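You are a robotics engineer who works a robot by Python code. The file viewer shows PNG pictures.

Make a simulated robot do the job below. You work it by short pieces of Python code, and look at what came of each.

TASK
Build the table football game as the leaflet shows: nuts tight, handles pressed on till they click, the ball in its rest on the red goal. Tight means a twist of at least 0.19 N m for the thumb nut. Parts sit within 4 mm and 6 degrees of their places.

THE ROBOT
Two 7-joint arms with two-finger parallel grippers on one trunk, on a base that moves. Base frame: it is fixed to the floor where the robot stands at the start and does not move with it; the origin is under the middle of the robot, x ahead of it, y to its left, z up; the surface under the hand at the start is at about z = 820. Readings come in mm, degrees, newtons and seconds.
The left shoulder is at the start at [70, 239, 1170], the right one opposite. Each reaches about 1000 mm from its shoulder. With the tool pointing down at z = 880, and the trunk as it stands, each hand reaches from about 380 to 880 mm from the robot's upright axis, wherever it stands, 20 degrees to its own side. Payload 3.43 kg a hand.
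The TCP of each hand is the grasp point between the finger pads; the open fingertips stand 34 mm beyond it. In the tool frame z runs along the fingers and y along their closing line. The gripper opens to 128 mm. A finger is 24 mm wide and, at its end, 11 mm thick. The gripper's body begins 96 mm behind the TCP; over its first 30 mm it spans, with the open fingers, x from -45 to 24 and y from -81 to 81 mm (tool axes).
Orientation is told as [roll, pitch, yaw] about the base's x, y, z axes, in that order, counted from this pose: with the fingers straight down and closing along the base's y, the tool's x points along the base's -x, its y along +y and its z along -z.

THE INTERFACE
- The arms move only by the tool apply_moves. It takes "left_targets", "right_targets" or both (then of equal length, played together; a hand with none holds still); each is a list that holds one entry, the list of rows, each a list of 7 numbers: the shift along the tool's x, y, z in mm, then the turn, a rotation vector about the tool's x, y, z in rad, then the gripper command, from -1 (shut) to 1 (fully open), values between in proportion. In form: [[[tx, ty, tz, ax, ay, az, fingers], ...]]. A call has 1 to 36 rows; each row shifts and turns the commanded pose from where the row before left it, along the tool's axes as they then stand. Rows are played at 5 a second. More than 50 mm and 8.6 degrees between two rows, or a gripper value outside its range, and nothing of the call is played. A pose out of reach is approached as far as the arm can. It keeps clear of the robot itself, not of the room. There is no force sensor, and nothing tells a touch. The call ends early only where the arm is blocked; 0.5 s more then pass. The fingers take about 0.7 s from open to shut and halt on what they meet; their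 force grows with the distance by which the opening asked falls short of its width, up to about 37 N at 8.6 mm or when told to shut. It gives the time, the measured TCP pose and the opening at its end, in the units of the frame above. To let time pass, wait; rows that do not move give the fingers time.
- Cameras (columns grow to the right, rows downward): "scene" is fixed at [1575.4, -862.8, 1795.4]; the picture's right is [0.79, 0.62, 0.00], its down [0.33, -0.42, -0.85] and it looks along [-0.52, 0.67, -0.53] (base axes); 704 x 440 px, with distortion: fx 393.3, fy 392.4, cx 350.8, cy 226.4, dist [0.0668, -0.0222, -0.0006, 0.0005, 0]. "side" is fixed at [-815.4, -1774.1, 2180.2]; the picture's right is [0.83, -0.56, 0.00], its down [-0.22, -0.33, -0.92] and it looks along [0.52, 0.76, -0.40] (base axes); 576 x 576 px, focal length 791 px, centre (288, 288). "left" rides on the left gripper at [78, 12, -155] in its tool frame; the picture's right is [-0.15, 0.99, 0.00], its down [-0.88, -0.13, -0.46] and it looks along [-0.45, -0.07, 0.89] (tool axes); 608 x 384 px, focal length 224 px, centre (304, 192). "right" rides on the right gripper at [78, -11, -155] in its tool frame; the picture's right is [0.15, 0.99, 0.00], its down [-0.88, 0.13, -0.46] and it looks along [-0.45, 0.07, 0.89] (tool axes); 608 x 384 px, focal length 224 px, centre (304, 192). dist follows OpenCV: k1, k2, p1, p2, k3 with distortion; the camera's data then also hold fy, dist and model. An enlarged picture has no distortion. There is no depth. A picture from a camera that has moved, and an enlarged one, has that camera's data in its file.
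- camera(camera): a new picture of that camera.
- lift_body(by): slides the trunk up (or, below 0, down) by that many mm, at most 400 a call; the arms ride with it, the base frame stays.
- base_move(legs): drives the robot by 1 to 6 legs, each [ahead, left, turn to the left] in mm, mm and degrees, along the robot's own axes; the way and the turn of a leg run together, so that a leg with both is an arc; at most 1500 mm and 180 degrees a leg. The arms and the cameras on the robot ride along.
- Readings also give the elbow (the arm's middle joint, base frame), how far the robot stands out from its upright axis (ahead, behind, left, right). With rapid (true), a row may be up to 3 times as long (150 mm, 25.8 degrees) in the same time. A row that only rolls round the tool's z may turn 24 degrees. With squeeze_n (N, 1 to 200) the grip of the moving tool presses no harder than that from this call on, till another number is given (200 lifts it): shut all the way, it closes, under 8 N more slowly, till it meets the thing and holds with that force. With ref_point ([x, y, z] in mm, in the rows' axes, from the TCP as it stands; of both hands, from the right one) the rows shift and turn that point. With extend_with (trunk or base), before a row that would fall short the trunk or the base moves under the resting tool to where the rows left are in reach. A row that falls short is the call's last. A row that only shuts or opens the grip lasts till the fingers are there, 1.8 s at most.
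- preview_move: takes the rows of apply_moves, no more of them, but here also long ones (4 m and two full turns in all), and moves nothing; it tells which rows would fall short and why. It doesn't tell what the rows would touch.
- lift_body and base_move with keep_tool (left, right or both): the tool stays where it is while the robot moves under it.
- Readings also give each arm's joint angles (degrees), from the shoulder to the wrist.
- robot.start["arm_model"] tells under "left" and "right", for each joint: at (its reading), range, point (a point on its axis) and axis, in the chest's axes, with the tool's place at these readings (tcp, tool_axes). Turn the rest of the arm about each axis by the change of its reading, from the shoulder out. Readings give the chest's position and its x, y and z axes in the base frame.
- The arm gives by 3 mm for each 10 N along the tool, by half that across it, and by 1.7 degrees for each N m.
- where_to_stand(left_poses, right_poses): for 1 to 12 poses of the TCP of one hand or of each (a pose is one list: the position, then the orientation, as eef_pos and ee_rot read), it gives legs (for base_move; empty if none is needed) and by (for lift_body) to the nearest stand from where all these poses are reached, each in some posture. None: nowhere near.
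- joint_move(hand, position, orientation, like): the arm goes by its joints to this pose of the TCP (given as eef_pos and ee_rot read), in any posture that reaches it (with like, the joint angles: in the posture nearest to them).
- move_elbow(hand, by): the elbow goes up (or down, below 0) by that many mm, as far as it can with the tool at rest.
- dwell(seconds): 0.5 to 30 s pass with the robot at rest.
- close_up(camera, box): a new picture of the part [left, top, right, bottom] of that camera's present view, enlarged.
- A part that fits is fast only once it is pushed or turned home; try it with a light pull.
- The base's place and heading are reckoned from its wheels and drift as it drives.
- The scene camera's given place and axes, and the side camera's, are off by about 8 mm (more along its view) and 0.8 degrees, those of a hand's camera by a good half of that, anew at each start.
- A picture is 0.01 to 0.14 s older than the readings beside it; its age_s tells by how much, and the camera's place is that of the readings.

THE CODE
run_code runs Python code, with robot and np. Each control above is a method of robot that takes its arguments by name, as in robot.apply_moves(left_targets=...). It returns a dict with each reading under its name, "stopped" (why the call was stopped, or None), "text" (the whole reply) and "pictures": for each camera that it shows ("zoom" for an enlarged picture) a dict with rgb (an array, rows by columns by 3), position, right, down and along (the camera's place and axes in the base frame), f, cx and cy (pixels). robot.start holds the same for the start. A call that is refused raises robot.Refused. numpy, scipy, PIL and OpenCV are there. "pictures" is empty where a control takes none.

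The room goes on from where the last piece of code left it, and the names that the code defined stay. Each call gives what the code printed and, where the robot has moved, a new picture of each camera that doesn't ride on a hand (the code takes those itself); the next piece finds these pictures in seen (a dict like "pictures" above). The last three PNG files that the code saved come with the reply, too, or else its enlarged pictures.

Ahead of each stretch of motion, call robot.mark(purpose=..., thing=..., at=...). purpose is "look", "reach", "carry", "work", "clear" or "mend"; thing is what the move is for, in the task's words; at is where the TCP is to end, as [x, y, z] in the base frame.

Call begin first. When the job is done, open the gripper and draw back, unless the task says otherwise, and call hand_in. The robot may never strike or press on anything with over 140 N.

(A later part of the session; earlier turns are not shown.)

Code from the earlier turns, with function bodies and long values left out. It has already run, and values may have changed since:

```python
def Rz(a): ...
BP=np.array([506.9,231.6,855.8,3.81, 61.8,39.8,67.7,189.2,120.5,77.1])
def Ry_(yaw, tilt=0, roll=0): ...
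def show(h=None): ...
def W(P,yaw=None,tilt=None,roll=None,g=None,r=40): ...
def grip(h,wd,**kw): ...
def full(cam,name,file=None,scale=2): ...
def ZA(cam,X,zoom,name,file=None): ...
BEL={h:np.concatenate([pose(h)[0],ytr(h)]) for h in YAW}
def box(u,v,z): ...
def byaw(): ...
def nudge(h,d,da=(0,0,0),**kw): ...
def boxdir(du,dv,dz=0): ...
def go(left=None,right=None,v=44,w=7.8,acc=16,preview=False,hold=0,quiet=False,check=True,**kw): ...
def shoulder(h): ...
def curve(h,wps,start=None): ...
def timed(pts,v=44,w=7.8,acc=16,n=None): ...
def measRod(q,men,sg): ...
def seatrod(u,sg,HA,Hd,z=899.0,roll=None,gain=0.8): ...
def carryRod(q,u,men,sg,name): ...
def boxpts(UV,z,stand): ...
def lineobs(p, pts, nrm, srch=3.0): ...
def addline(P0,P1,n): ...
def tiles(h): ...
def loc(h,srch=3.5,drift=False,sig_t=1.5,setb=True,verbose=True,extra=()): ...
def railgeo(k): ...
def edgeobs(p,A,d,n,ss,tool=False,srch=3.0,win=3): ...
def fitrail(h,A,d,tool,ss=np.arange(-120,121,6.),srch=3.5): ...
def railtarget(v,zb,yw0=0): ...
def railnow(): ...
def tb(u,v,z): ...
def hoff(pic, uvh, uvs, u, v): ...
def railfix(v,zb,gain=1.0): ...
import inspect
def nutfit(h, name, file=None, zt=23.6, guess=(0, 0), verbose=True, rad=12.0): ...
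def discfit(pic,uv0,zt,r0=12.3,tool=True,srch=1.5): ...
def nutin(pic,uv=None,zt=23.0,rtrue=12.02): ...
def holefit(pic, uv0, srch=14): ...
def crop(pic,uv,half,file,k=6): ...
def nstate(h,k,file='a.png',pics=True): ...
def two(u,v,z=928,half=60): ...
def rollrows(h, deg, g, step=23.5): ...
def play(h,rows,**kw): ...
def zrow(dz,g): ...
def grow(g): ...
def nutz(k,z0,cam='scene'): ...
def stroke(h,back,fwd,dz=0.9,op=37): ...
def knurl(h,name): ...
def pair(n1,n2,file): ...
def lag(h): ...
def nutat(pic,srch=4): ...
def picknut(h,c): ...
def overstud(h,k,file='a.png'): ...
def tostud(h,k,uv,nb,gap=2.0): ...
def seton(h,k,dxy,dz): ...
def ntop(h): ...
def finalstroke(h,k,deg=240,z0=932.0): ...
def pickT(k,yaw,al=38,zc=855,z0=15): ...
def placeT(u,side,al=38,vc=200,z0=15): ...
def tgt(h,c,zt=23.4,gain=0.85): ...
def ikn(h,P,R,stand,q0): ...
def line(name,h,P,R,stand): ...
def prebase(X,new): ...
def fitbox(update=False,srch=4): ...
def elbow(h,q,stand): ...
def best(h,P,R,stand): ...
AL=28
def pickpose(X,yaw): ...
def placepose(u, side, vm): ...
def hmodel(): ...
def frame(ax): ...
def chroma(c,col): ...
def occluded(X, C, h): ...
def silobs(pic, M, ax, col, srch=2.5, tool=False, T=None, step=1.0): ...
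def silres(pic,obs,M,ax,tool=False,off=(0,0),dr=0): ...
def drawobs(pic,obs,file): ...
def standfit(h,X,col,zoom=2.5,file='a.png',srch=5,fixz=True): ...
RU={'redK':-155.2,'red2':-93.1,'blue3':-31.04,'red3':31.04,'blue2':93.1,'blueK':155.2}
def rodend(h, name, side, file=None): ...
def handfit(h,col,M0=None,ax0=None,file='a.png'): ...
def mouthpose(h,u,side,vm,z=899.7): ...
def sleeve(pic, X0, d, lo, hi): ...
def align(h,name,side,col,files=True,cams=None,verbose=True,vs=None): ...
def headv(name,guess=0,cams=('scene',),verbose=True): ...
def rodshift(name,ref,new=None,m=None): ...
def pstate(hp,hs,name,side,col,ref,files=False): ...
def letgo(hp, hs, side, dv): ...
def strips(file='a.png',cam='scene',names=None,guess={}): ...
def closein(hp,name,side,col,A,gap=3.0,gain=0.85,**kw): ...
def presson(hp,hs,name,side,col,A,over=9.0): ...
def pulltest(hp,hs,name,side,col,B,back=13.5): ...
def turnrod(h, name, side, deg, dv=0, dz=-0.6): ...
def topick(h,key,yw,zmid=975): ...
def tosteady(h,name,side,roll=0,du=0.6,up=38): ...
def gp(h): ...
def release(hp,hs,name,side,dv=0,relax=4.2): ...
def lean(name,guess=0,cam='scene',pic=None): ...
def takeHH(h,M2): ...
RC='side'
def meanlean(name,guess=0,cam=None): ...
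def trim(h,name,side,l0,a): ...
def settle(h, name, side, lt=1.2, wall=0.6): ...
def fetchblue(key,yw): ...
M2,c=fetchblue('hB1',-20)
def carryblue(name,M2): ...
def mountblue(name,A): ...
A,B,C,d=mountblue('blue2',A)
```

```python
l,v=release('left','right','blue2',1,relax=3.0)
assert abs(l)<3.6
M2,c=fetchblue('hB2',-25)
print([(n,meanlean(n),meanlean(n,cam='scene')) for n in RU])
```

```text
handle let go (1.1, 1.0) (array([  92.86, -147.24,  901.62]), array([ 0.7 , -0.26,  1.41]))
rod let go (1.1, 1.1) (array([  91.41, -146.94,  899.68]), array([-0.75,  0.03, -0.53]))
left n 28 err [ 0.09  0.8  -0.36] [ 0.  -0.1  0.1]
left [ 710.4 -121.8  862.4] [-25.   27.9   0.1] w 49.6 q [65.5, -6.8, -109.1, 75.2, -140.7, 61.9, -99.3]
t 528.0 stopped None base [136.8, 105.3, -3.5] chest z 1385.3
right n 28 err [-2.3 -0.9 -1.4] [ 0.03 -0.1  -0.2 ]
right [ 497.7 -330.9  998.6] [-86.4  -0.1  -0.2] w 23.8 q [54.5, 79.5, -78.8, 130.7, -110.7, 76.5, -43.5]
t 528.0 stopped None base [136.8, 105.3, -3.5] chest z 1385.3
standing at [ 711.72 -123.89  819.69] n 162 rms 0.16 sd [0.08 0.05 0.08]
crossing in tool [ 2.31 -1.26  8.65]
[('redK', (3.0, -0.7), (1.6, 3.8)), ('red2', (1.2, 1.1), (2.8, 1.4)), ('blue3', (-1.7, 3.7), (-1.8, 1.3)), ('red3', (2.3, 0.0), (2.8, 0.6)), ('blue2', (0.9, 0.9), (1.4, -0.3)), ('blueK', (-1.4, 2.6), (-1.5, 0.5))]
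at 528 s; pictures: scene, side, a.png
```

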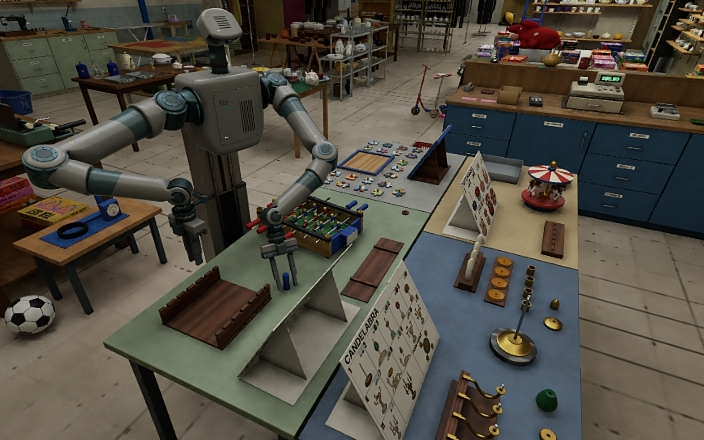

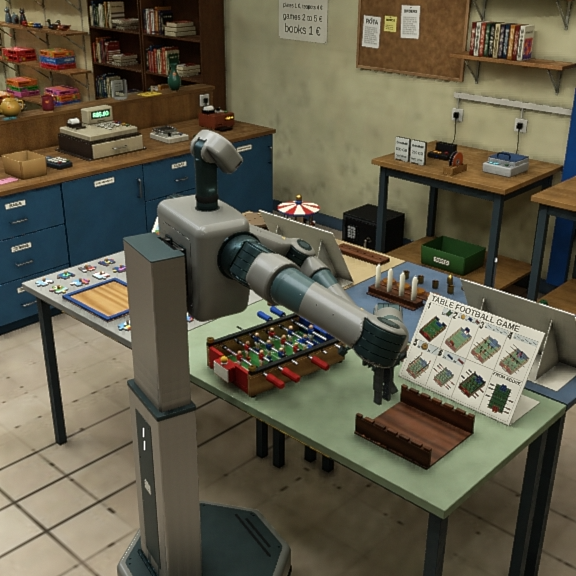

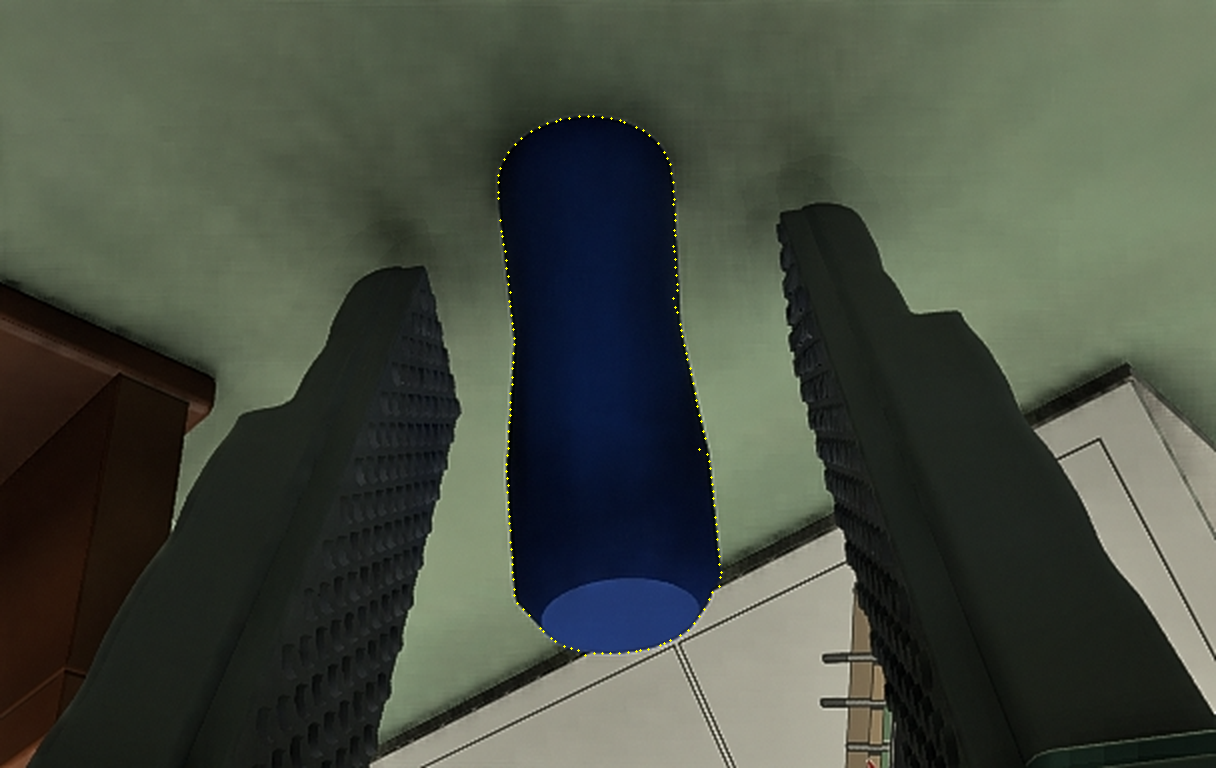

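```python
exec(inspect.getsource(carryblue).replace("Pf=Pf-[1.0,1.0,-0.5]","Pf=Pf-[0.2,1.5,1.2]"))
uu,a=carryblue('blue3',M2)
A=align('left','blue3',1,'B')
```

```text
in hand (array([18.72,  0.  , 39.56]), array([-0.47,  0.  , -0.88]))
left [ 710.4 -121.5  862.2] [-25.   28.    0.1] w 23.6 q [65.6, -6.8, -109.1, 75.2, -140.6, 61.9, -99.4]
t 528.6 stopped None base [136.8, 105.3, -3.5] chest z 1385.3
left n 27 err [-0.44 -0.13 -2.02] [0.53 0.04 0.6 ]
left [464.5 464.4 898.5] [ 94.1 -62.    0.6] w 23.6 q [24.0, 80.5, -83.8, 99.1, -13.4, 44.4, -141.0]
t 535.3 stopped None base [136.8, 105.3, -3.5] chest z 1389.8
right n 27 err [-2.25 -1.89 -1.5 ] [-0.37 -0.2  -0.3 ]
right [485.6  76.9 919. ] [-86.8  -0.2   1.8] w 23.8 q [55.3, 18.4, -96.4, 124.3, -128.9, 94.8, 9.7]
t 535.3 stopped None base [136.8, 105.3, -3.5] chest z 1389.8
blue3 u [-31.29 -31.29 -31.29 -31.29] far edge v 154.6 tcp in box [ -33.18 -147.91  920.27]
[ -32.54 -147.84  899.98] [-0.81 -0.86 -0.24] (-1.9, 2.9)
blue3 mouth [-30.58 197.1  897.56] (by hand pose [-30.5  196.82 897.85] ) dir deg [-0.08 -0.12] rod u,z [-31.44 899.84] sleeve {'a_left': np.float64(164.1), 'a_scene': np.float64(163.4), 'a_side': np.float64(164.9)}
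  mouth-rod (u,z) [ 0.86 -2.28] sd [0.07 0.08] n {'a_left': (56, 6), 'a_scene': (62, 7), 'a_side': (73, 7)} offs [-0.29 -0.06 -0.36 -0.   -0.28 -0.02] tcp-cmd (box) [ 0.75  1.11 -0.65]
at 535 s; pictures: scene, side, b.png, a.png
```

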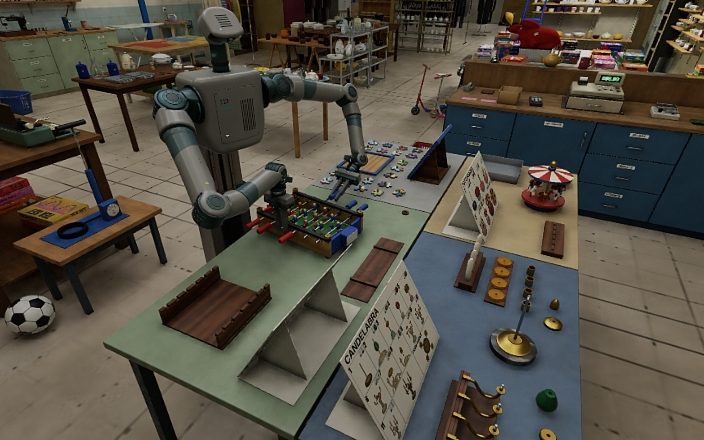

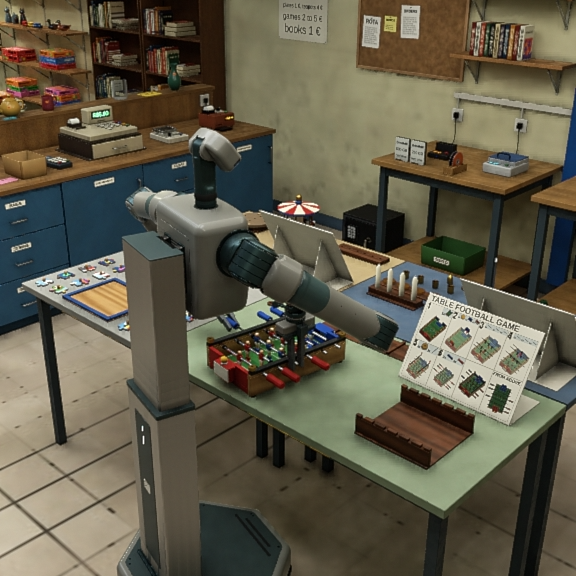

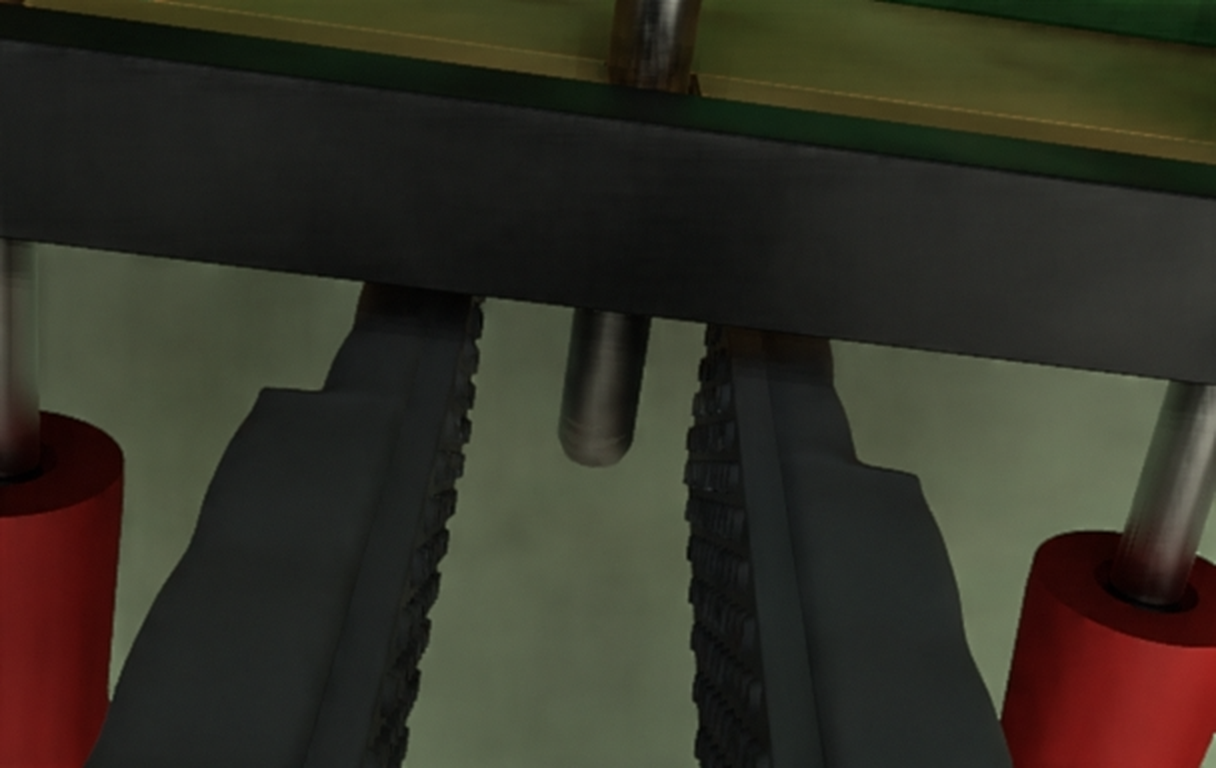

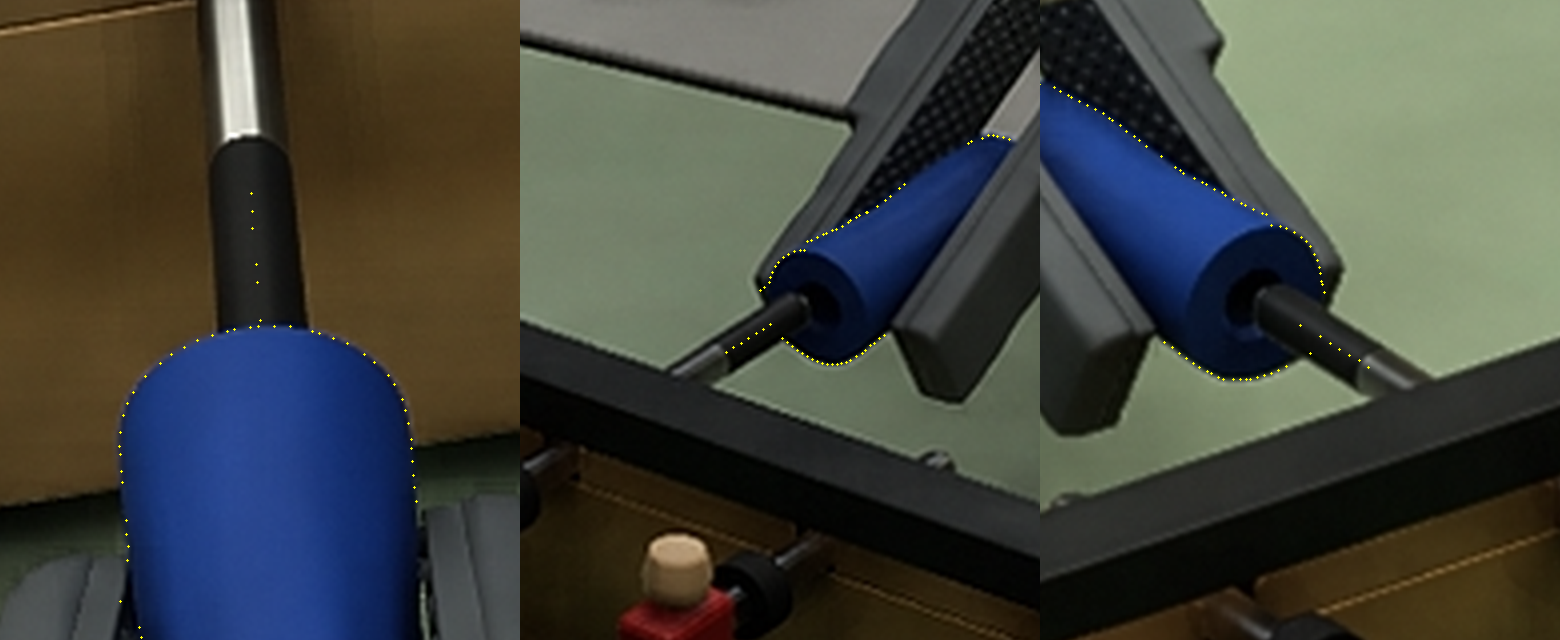

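```python
exec(inspect.getsource(settle).replace("-v if abs(v)>0.8 else 0","-(v-0.8) if abs(v-0.8)>0.8 else 0").replace("wall=0.6","wall=0.45"))
nudge('right',boxdir(0.6,0,0))
A,B,C,d=mountblue('blue3',A)
```

```text
gripped -2.3 2.5 [ -31.31 -147.53  900.43] [-0.17 -0.56  0.22]
held -2.3 2.5 [ -31.31 -147.53  900.43]
turned (1.8, 0.9) [ -31.31 -148.99  900.71] [ 0.01 -0.32  0.5 ]
blue3 mouth [-30.52 196.92 897.3 ] (by hand pose [-30.31 196.74 897.64] ) dir deg [-0.07 -0.15] rod u,z [-30.61 899.8 ] sleeve {'a_left': np.float64(162.7), 'a_scene': np.float64(162.5), 'a_side': np.float64(162.6)}
  mouth-rod (u,z) [ 0.09 -2.49] sd [0.07 0.08] n {'a_left': (55, 8), 'a_scene': (65, 8), 'a_side': (74, 7)} offs [-0.42  0.02 -0.26  0.09 -0.11 -0.13] tcp-cmd (box) [ 0.91  1.02 -0.87]
blue3 mouth [-30.97 193.48 899.68] (by hand pose [-30.94 193.73 900.1 ] ) dir deg [-0.1  -0.16] rod u,z [-30.43 899.77] sleeve {'a_left': np.float64(162.7), 'a_scene': np.float64(162.4), 'a_side': np.float64(162.4)}
  mouth-rod (u,z) [-0.54 -0.1 ] sd [0.07 0.08] n {'a_left': (68, 7), 'a_scene': (64, 7), 'a_side': (74, 7)} offs [-0.16  0.14 -0.11 -0.15 -0.61 -0.32] tcp-cmd (box) [ 0.36  2.09 -0.14]
mouth [-30.66 157.82 900.08] dir [0.3 0.3] rod shift (-3.8, 0.0083) => mouth on rod 161.62 | press tcp-cmd [0.9  6.43 0.64] steady tcp-cmd [ 0.08 -4.29  0.3 ]
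expected home 162.25000000000333 lean (1.4, -2.6)
mouth [-31.17 162.44 900.13] dir [0.2 0.1] rod shift (1.3, 0.0038) => mouth on rod 161.14 | press tcp-cmd [ 0.23 -2.43  0.25] steady tcp-cmd [0.08 0.18 0.76]
came off by -0.48 lean (1.5, 2.3)
at 542 s; pictures: scene, side, a.png
```

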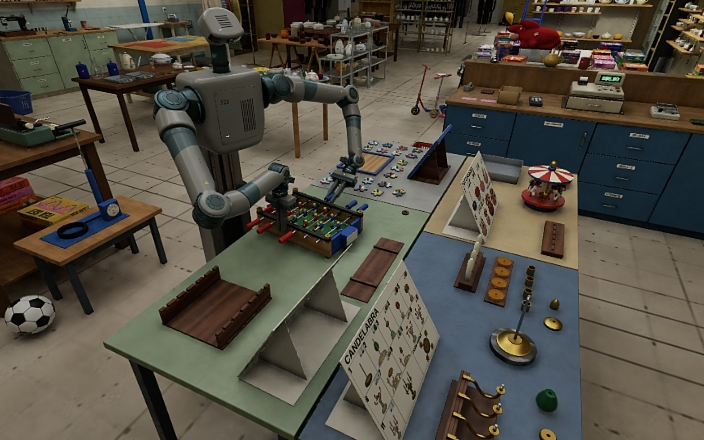

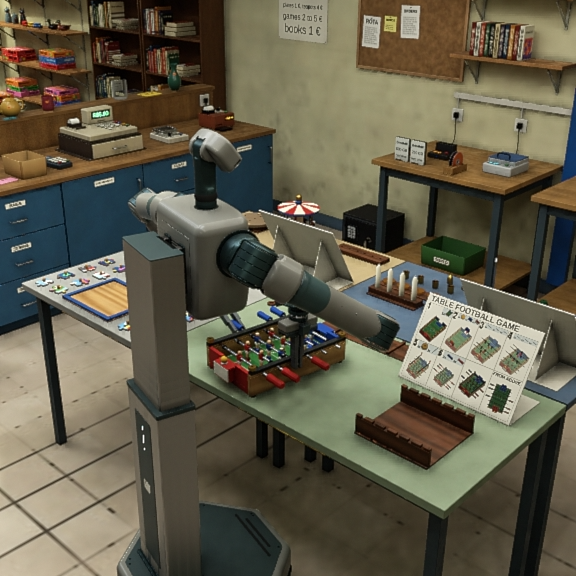

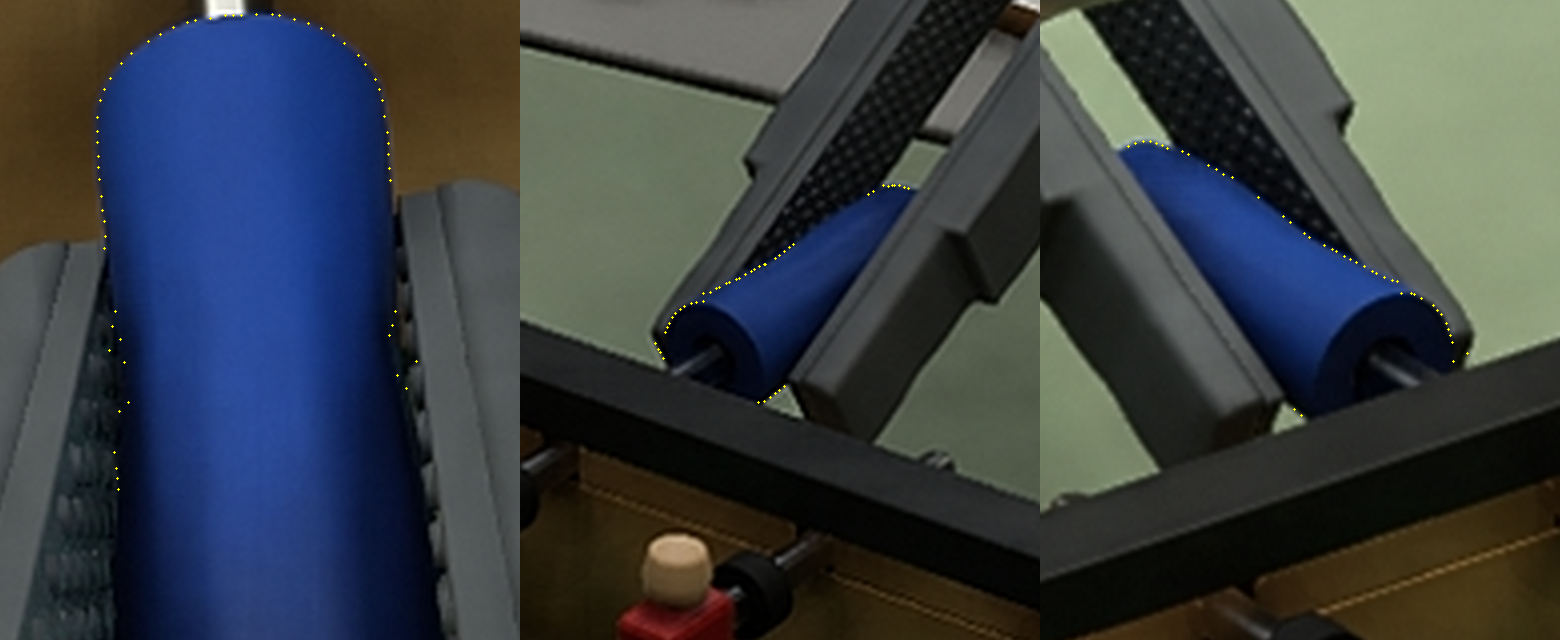

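```python
l,v=release('left','right','blue3',1,relax=3.5)
print([(n,meanlean(n),meanlean(n,cam='scene')) for n in RU])
strips('a.png',cam='side'); strips('b.png',cam='scene'); full('left','lf','c.png')
```

```text
handle let go (1.4, 1.1) (array([ -31.31, -149.09,  901.25]), array([ 0.01, -0.41,  1.04]))
rod let go (-0.8, 0.6) (array([ -33.  , -148.88,  901.6 ]), array([-1.68, -0.21,  1.39]))
[('redK', (3.6, -0.5), (-6.0, 3.6)), ('red2', (1.9, 0.8), (0.9, 0.8)), ('blue3', (-0.8, 0.6), (-1.0, 0.0)), ('red3', (-1.4, 2.6), (3.0, 0.6)), ('blue2', (0.6, 0.3), (0.9, 0.0)), ('blueK', (3.8, -0.1), (-1.5, 0.5))]
redK nu 0.83 nv -0.56
red2 nu 0.82 nv -0.57
blue3 nu 0.80 nv -0.60
red3 nu 0.79 nv -0.62
blue2 nu 0.78 nv -0.62
blueK nu 0.76 nv -0.65
redK nu 0.72 nv 0.70
red2 nu 0.75 nv 0.67
blue3 nu 0.75 nv 0.66
red3 nu 0.77 nv 0.63
blue2 nu 0.80 nv 0.60
blueK nu 0.81 nv 0.58
at 544 s; pictures: scene, side, a.png, b.png, c.png
```

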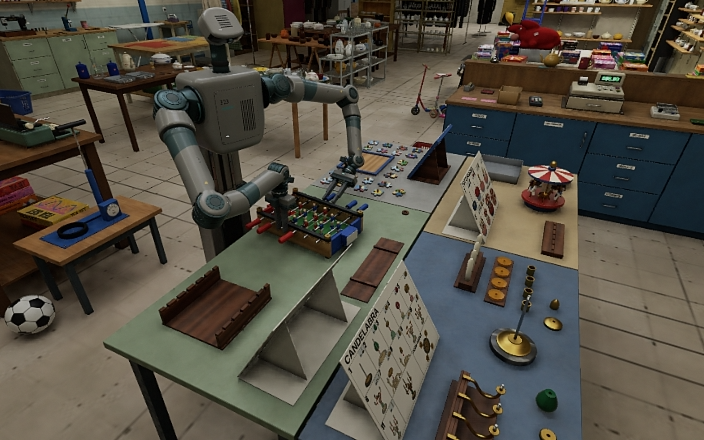

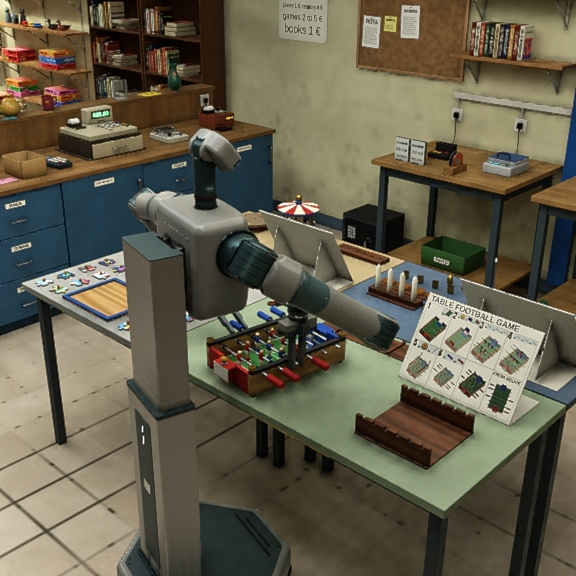

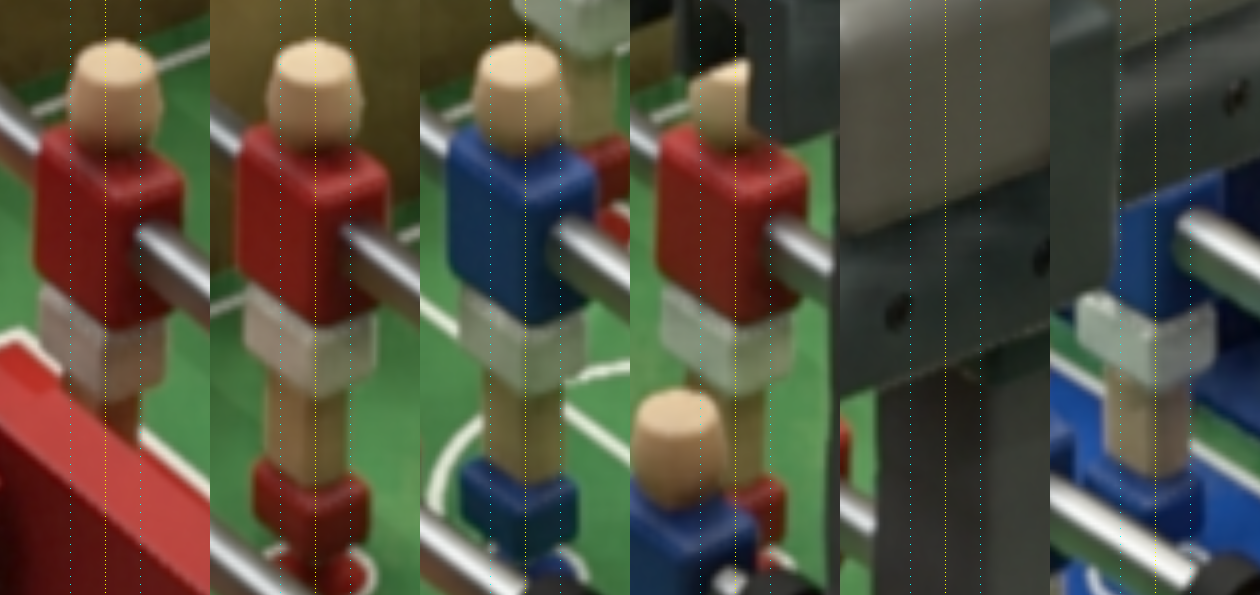

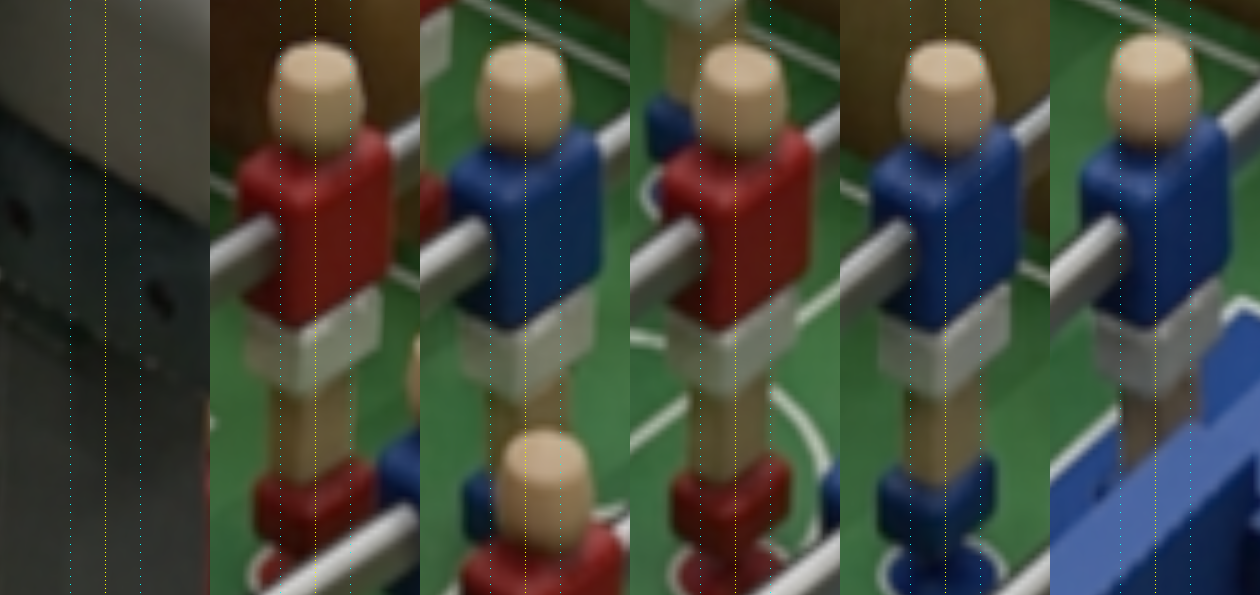

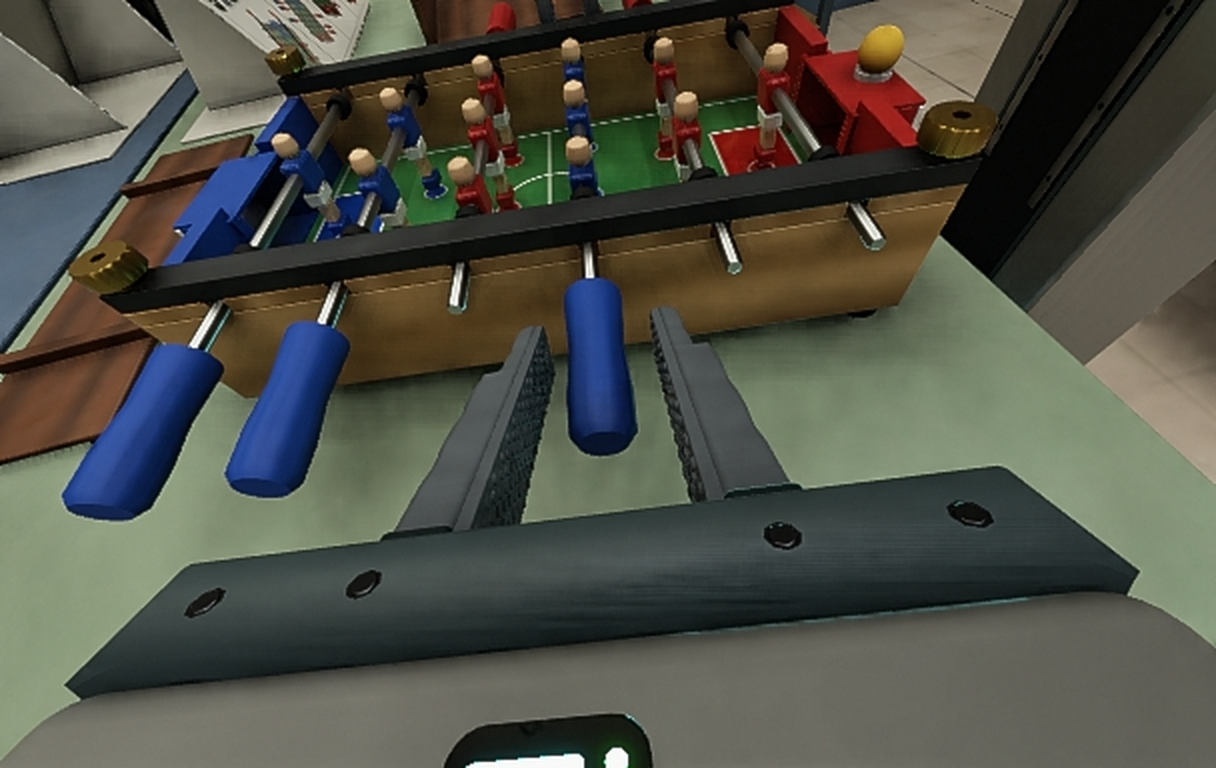

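```python
import inspect
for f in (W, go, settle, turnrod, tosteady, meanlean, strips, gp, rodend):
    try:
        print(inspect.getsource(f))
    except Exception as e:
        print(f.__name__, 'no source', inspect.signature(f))
show()
from PIL import Image
Image.fromarray(robot.camera(camera='scene')['pictures']['scene']['rgb']).save('a.png')
Image.fromarray(robot.camera(camera='left')['pictures']['left']['rgb']).save('b.png')
Image.fromarray(robot.camera(camera='right')['pictures']['right']['rgb']).save('c.png')
```

```text
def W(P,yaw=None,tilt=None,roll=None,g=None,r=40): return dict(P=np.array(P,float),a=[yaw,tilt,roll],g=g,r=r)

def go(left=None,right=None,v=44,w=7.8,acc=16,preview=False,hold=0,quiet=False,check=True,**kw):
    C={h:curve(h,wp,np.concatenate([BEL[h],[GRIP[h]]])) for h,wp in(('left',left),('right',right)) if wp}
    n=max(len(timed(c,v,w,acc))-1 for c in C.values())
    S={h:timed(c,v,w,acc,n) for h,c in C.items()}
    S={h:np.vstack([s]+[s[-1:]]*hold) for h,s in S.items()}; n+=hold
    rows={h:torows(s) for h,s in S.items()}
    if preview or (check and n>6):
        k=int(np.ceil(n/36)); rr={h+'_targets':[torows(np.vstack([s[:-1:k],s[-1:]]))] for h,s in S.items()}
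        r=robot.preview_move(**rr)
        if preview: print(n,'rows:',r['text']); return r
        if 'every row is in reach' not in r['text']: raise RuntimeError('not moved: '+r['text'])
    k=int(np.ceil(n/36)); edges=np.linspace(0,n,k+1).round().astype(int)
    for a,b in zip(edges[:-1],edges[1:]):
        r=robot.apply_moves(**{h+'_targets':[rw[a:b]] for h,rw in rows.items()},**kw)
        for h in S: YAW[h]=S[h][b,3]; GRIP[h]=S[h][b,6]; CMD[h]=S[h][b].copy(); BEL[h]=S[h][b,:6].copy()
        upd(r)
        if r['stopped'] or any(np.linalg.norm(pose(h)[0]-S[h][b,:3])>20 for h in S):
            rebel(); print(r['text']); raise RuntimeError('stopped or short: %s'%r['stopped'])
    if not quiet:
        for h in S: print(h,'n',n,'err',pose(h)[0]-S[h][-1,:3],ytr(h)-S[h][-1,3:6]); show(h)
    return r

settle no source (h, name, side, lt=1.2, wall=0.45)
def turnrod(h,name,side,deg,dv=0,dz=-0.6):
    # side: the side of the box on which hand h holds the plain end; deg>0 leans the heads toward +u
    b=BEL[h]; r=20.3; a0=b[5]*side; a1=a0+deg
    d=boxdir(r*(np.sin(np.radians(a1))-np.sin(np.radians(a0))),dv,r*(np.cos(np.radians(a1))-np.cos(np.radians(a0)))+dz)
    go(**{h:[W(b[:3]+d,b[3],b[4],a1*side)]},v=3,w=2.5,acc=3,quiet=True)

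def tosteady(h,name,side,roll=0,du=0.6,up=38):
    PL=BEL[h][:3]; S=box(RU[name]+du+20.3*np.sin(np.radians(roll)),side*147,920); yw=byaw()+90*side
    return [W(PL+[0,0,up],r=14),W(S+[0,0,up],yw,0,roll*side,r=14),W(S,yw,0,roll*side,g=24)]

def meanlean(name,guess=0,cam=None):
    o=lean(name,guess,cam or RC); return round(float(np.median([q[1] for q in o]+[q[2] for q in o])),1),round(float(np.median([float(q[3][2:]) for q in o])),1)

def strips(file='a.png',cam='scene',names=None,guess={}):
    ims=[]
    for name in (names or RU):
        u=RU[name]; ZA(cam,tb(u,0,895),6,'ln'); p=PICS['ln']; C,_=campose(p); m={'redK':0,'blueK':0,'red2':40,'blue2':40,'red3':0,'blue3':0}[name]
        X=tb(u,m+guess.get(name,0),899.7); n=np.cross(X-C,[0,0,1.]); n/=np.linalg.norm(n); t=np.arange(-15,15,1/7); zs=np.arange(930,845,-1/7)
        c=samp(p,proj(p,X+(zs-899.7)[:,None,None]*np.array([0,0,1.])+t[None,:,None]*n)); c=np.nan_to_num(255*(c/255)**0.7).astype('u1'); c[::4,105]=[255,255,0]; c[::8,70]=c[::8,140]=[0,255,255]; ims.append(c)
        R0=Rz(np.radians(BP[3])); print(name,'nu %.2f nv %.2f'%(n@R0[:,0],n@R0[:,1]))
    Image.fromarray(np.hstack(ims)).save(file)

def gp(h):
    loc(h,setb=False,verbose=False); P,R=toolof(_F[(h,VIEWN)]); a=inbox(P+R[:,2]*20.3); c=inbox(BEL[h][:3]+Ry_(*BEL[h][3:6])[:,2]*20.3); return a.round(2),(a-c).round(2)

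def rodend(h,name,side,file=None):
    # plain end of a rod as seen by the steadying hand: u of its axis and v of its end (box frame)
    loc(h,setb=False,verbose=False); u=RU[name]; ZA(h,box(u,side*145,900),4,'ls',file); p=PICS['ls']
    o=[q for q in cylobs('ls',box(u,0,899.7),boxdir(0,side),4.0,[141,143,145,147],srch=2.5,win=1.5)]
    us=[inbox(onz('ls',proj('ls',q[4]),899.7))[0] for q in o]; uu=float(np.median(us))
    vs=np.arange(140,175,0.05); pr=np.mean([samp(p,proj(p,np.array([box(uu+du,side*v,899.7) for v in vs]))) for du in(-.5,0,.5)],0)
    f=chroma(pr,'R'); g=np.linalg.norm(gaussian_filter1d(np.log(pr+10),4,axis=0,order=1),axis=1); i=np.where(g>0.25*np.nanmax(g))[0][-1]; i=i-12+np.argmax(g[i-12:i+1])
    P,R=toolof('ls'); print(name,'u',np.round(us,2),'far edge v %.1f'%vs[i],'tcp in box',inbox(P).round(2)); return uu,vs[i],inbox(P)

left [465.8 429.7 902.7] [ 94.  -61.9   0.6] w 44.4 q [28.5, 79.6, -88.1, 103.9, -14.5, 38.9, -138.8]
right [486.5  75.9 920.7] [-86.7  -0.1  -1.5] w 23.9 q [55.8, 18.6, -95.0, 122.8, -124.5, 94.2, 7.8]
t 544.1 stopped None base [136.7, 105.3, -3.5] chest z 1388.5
at 544 s; pictures: a.png, b.png, c.png
```

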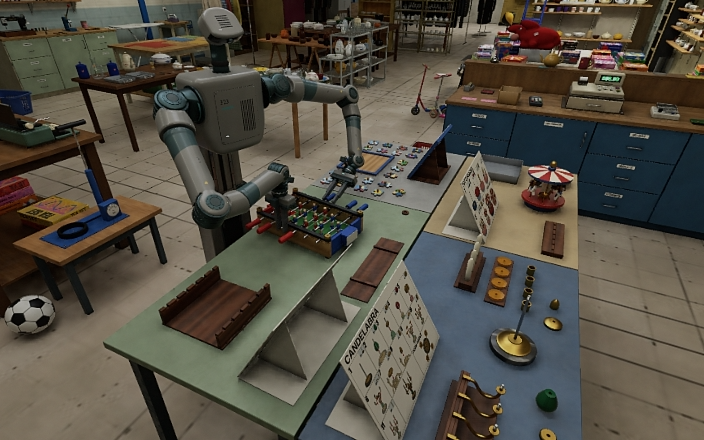

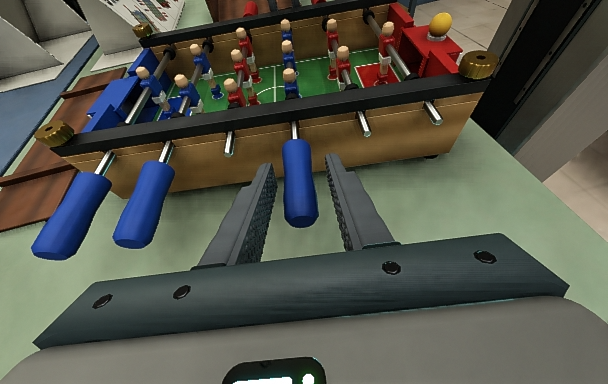

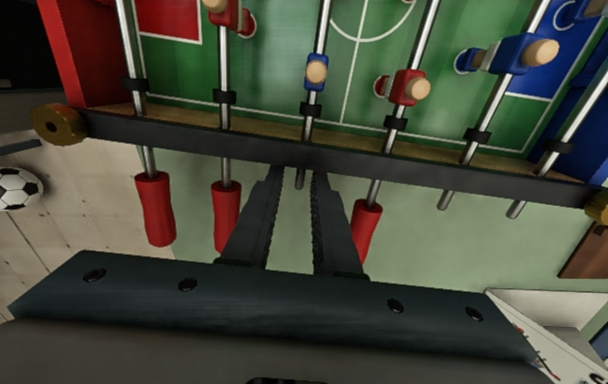

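```python
print(RC, RU, BP)
for n in RU:
    for cam in ('side','scene'):
        try: print(n,cam,meanlean(n,cam=cam))
        except Exception as e: print(n,cam,'err',e)
strips('a.png',cam='side')
ZA('left',box(RU['redK'],0,905),5,'lk','b.png')
```

```text
side {'redK': -155.2, 'red2': -93.1, 'blue3': -31.04, 'red3': 31.04, 'blue2': 93.1, 'blueK': 155.2} [512.23 234.15 847.82   3.96  62.08  40.02  68.04 190.04 121.12  78.01]
redK side (3.5, -0.5)
redK scene (-19.9, 0.8)
red2 side (1.6, 0.8)
red2 scene (0.8, 0.2)
blue3 side (-0.8, 0.6)
blue3 scene (-1.1, -0.2)
red3 side (-0.9, 2.6)
red3 scene (2.7, 0.6)
blue2 side (-2.2, 2.8)
blue2 scene (0.9, 0.0)
blueK side (3.2, 0.2)
blueK scene (-1.3, 0.5)
redK nu 0.83 nv -0.56
red2 nu 0.82 nv -0.57
blue3 nu 0.80 nv -0.60
red3 nu 0.79 nv -0.62
blue2 nu 0.78 nv -0.62
blueK nu 0.76 nv -0.65
at 544 s; pictures: a.png, b.png
```

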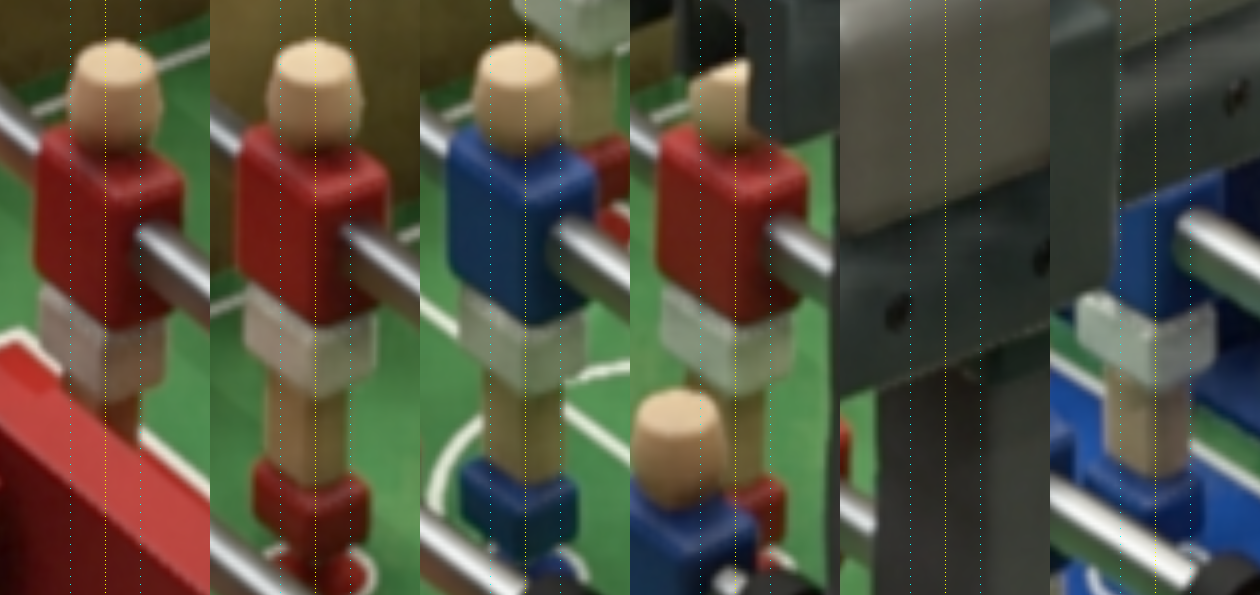

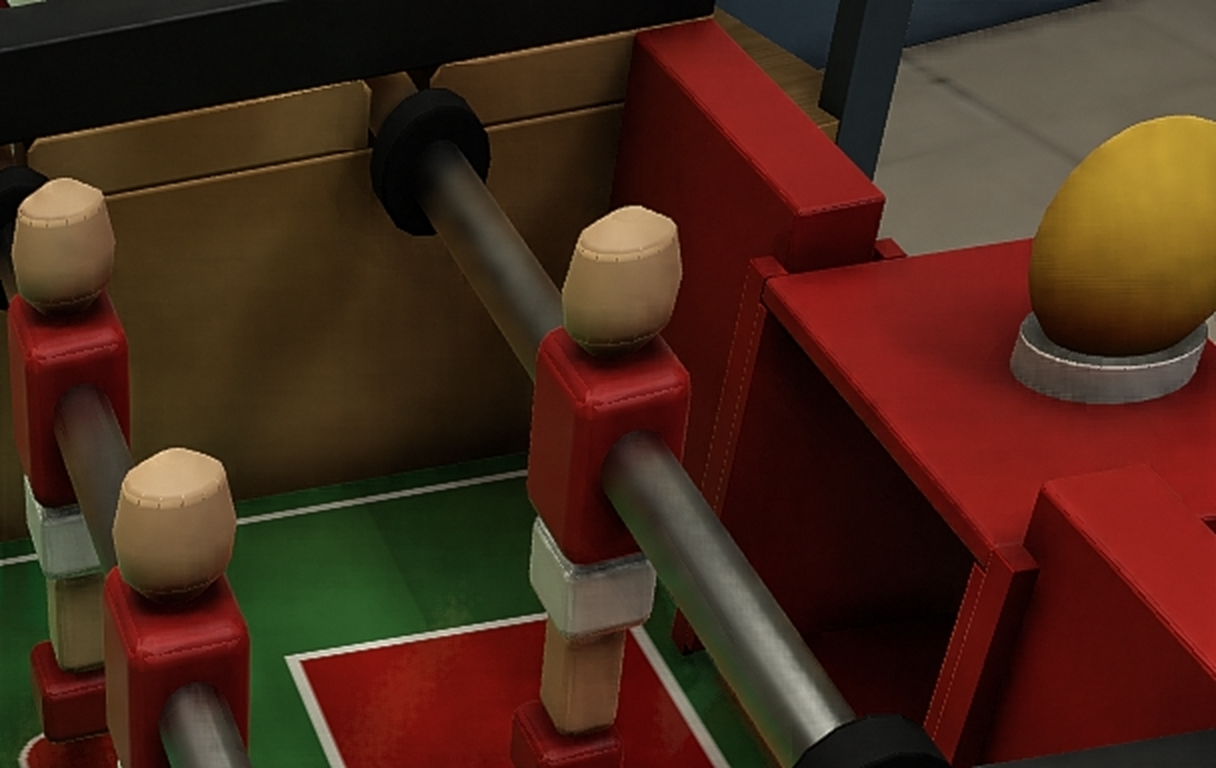

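```python
L=BEL['left'].copy(); Rr=BEL['right'].copy()
zl=Ry_(*L[3:6])[:,2]
l1=L[:3]-zl*45+[0,0,10]; l2=L[:3]+[10,130,115]
r1=Rr[:3]+[0,0,95]; r2=np.array([500,-200,1020.])
lw=[W(l1,r=25),W(l2,tilt=-45)]; rw=[W(r1,r=35),W(r2)]
print(l1,l2,r1,r2)
pv=go(left=lw,right=rw,preview=True)
if 'every row is in reach' in pv['text']:
    robot.mark(purpose='clear',thing='table football game',at=r2.tolist())
    go(left=lw,right=rw)
    show()
    for n in RU:
        for cam in ('side','scene'):
            try: print(n,cam,lean(n,cam=cam))
            except Exception as e: print(n,cam,'err',e)
    strips('a.png',cam='side'); strips('b.png',cam='scene')
    ZA('scene',tb(0,0,890),4,'ov','c.png')
```

```text
[464.81 469.98 933.41] [ 477.28  560.31 1017.31] [ 489.61   77.2  1015.51] [ 500. -200. 1020.]
12 rows: every row is in reach
left n 12 err [-1.58  0.19 -1.61] [ 0.13 -0.3   0.1 ]
left [ 475.7  560.5 1015.7] [ 93.7 -45.3   0.1] w 44.4 q [33.5, 99.5, -78.2, 109.9, -34.5, 47.2, -114.9]
t 546.9 stopped None base [136.8, 105.3, -3.5] chest z 1386.2
right n 12 err [-2.  -0.5  0.1] [-0.27 -0.2  -0.1 ]
right [ 498.  -200.5 1020.1] [-86.7  -0.2  -1.5] w 23.9 q [63.9, 62.9, -85.6, 138.7, -110.6, 86.7, -20.6]
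t 546.9 stopped None base [136.8, 105.3, -3.5] chest z 1386.2
left [ 475.7  560.5 1015.7] [ 93.7 -45.3   0.1] w 44.4 q [33.5, 99.5, -78.2, 109.9, -34.5, 47.2, -114.9]
right [ 498.  -200.5 1020.1] [-86.7  -0.2  -1.5] w 23.9 q [63.9, 62.9, -85.6, 138.7, -110.6, 86.7, -20.6]
t 546.9 stopped None base [136.8, 105.3, -3.5] chest z 1386.2
redK side [(0, 4.8, 2.4, 'v -0.5')]
redK scene [(0, 2.3, 2.4, 'v -0.3')]
red2 side [(-40, 1.3, 0.6, 'v 0.8'), (40, 2.4, 2.0, 'v 0.8')]
red2 scene [(-40, 1.7, 1.3, 'v 0.4'), (40, 1.1, 1.0, 'v 0.2')]
blue3 side [(0, -0.8, -0.4, 'v 0.8'), (68.2, -1.0, -1.0, 'v 0.6')]
blue3 scene [(0, -0.5, -0.8, 'v -0.3'), (68.2, -0.5, -1.2, 'v -0.1')]
red3 side [(0, 1.8, 3.0, 'v 0.1'), (68.2, 1.8, 2.7, 'v 0.1')]
red3 scene [(0, 3.3, 2.7, 'v 0.6'), (68.2, 2.3, 2.7, 'v 0.5')]
blue2 side [(-40, 0.4, -0.4, 'v 1.2'), (40, 0.4, 0.9, 'v 0.6')]
blue2 scene [(-40, 1.1, 1.1, 'v -0.7'), (40, 0.6, 1.3, 'v 0.5')]
blueK side [(0, -1.3, -1.5, 'v 2.6')]
blueK scene [(0, -2.0, -0.5, 'v 0.5')]
redK nu 0.83 nv -0.56
red2 nu 0.82 nv -0.57
blue3 nu 0.80 nv -0.60
red3 nu 0.79 nv -0.62
blue2 nu 0.78 nv -0.62
blueK nu 0.76 nv -0.65
redK nu 0.72 nv 0.70
red2 nu 0.75 nv 0.67
blue3 nu 0.75 nv 0.66
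red3 nu 0.77 nv 0.63
blue2 nu 0.80 nv 0.60
blueK nu 0.81 nv 0.58
at 547 s; pictures: scene, side, a.png, b.png, c.png
```

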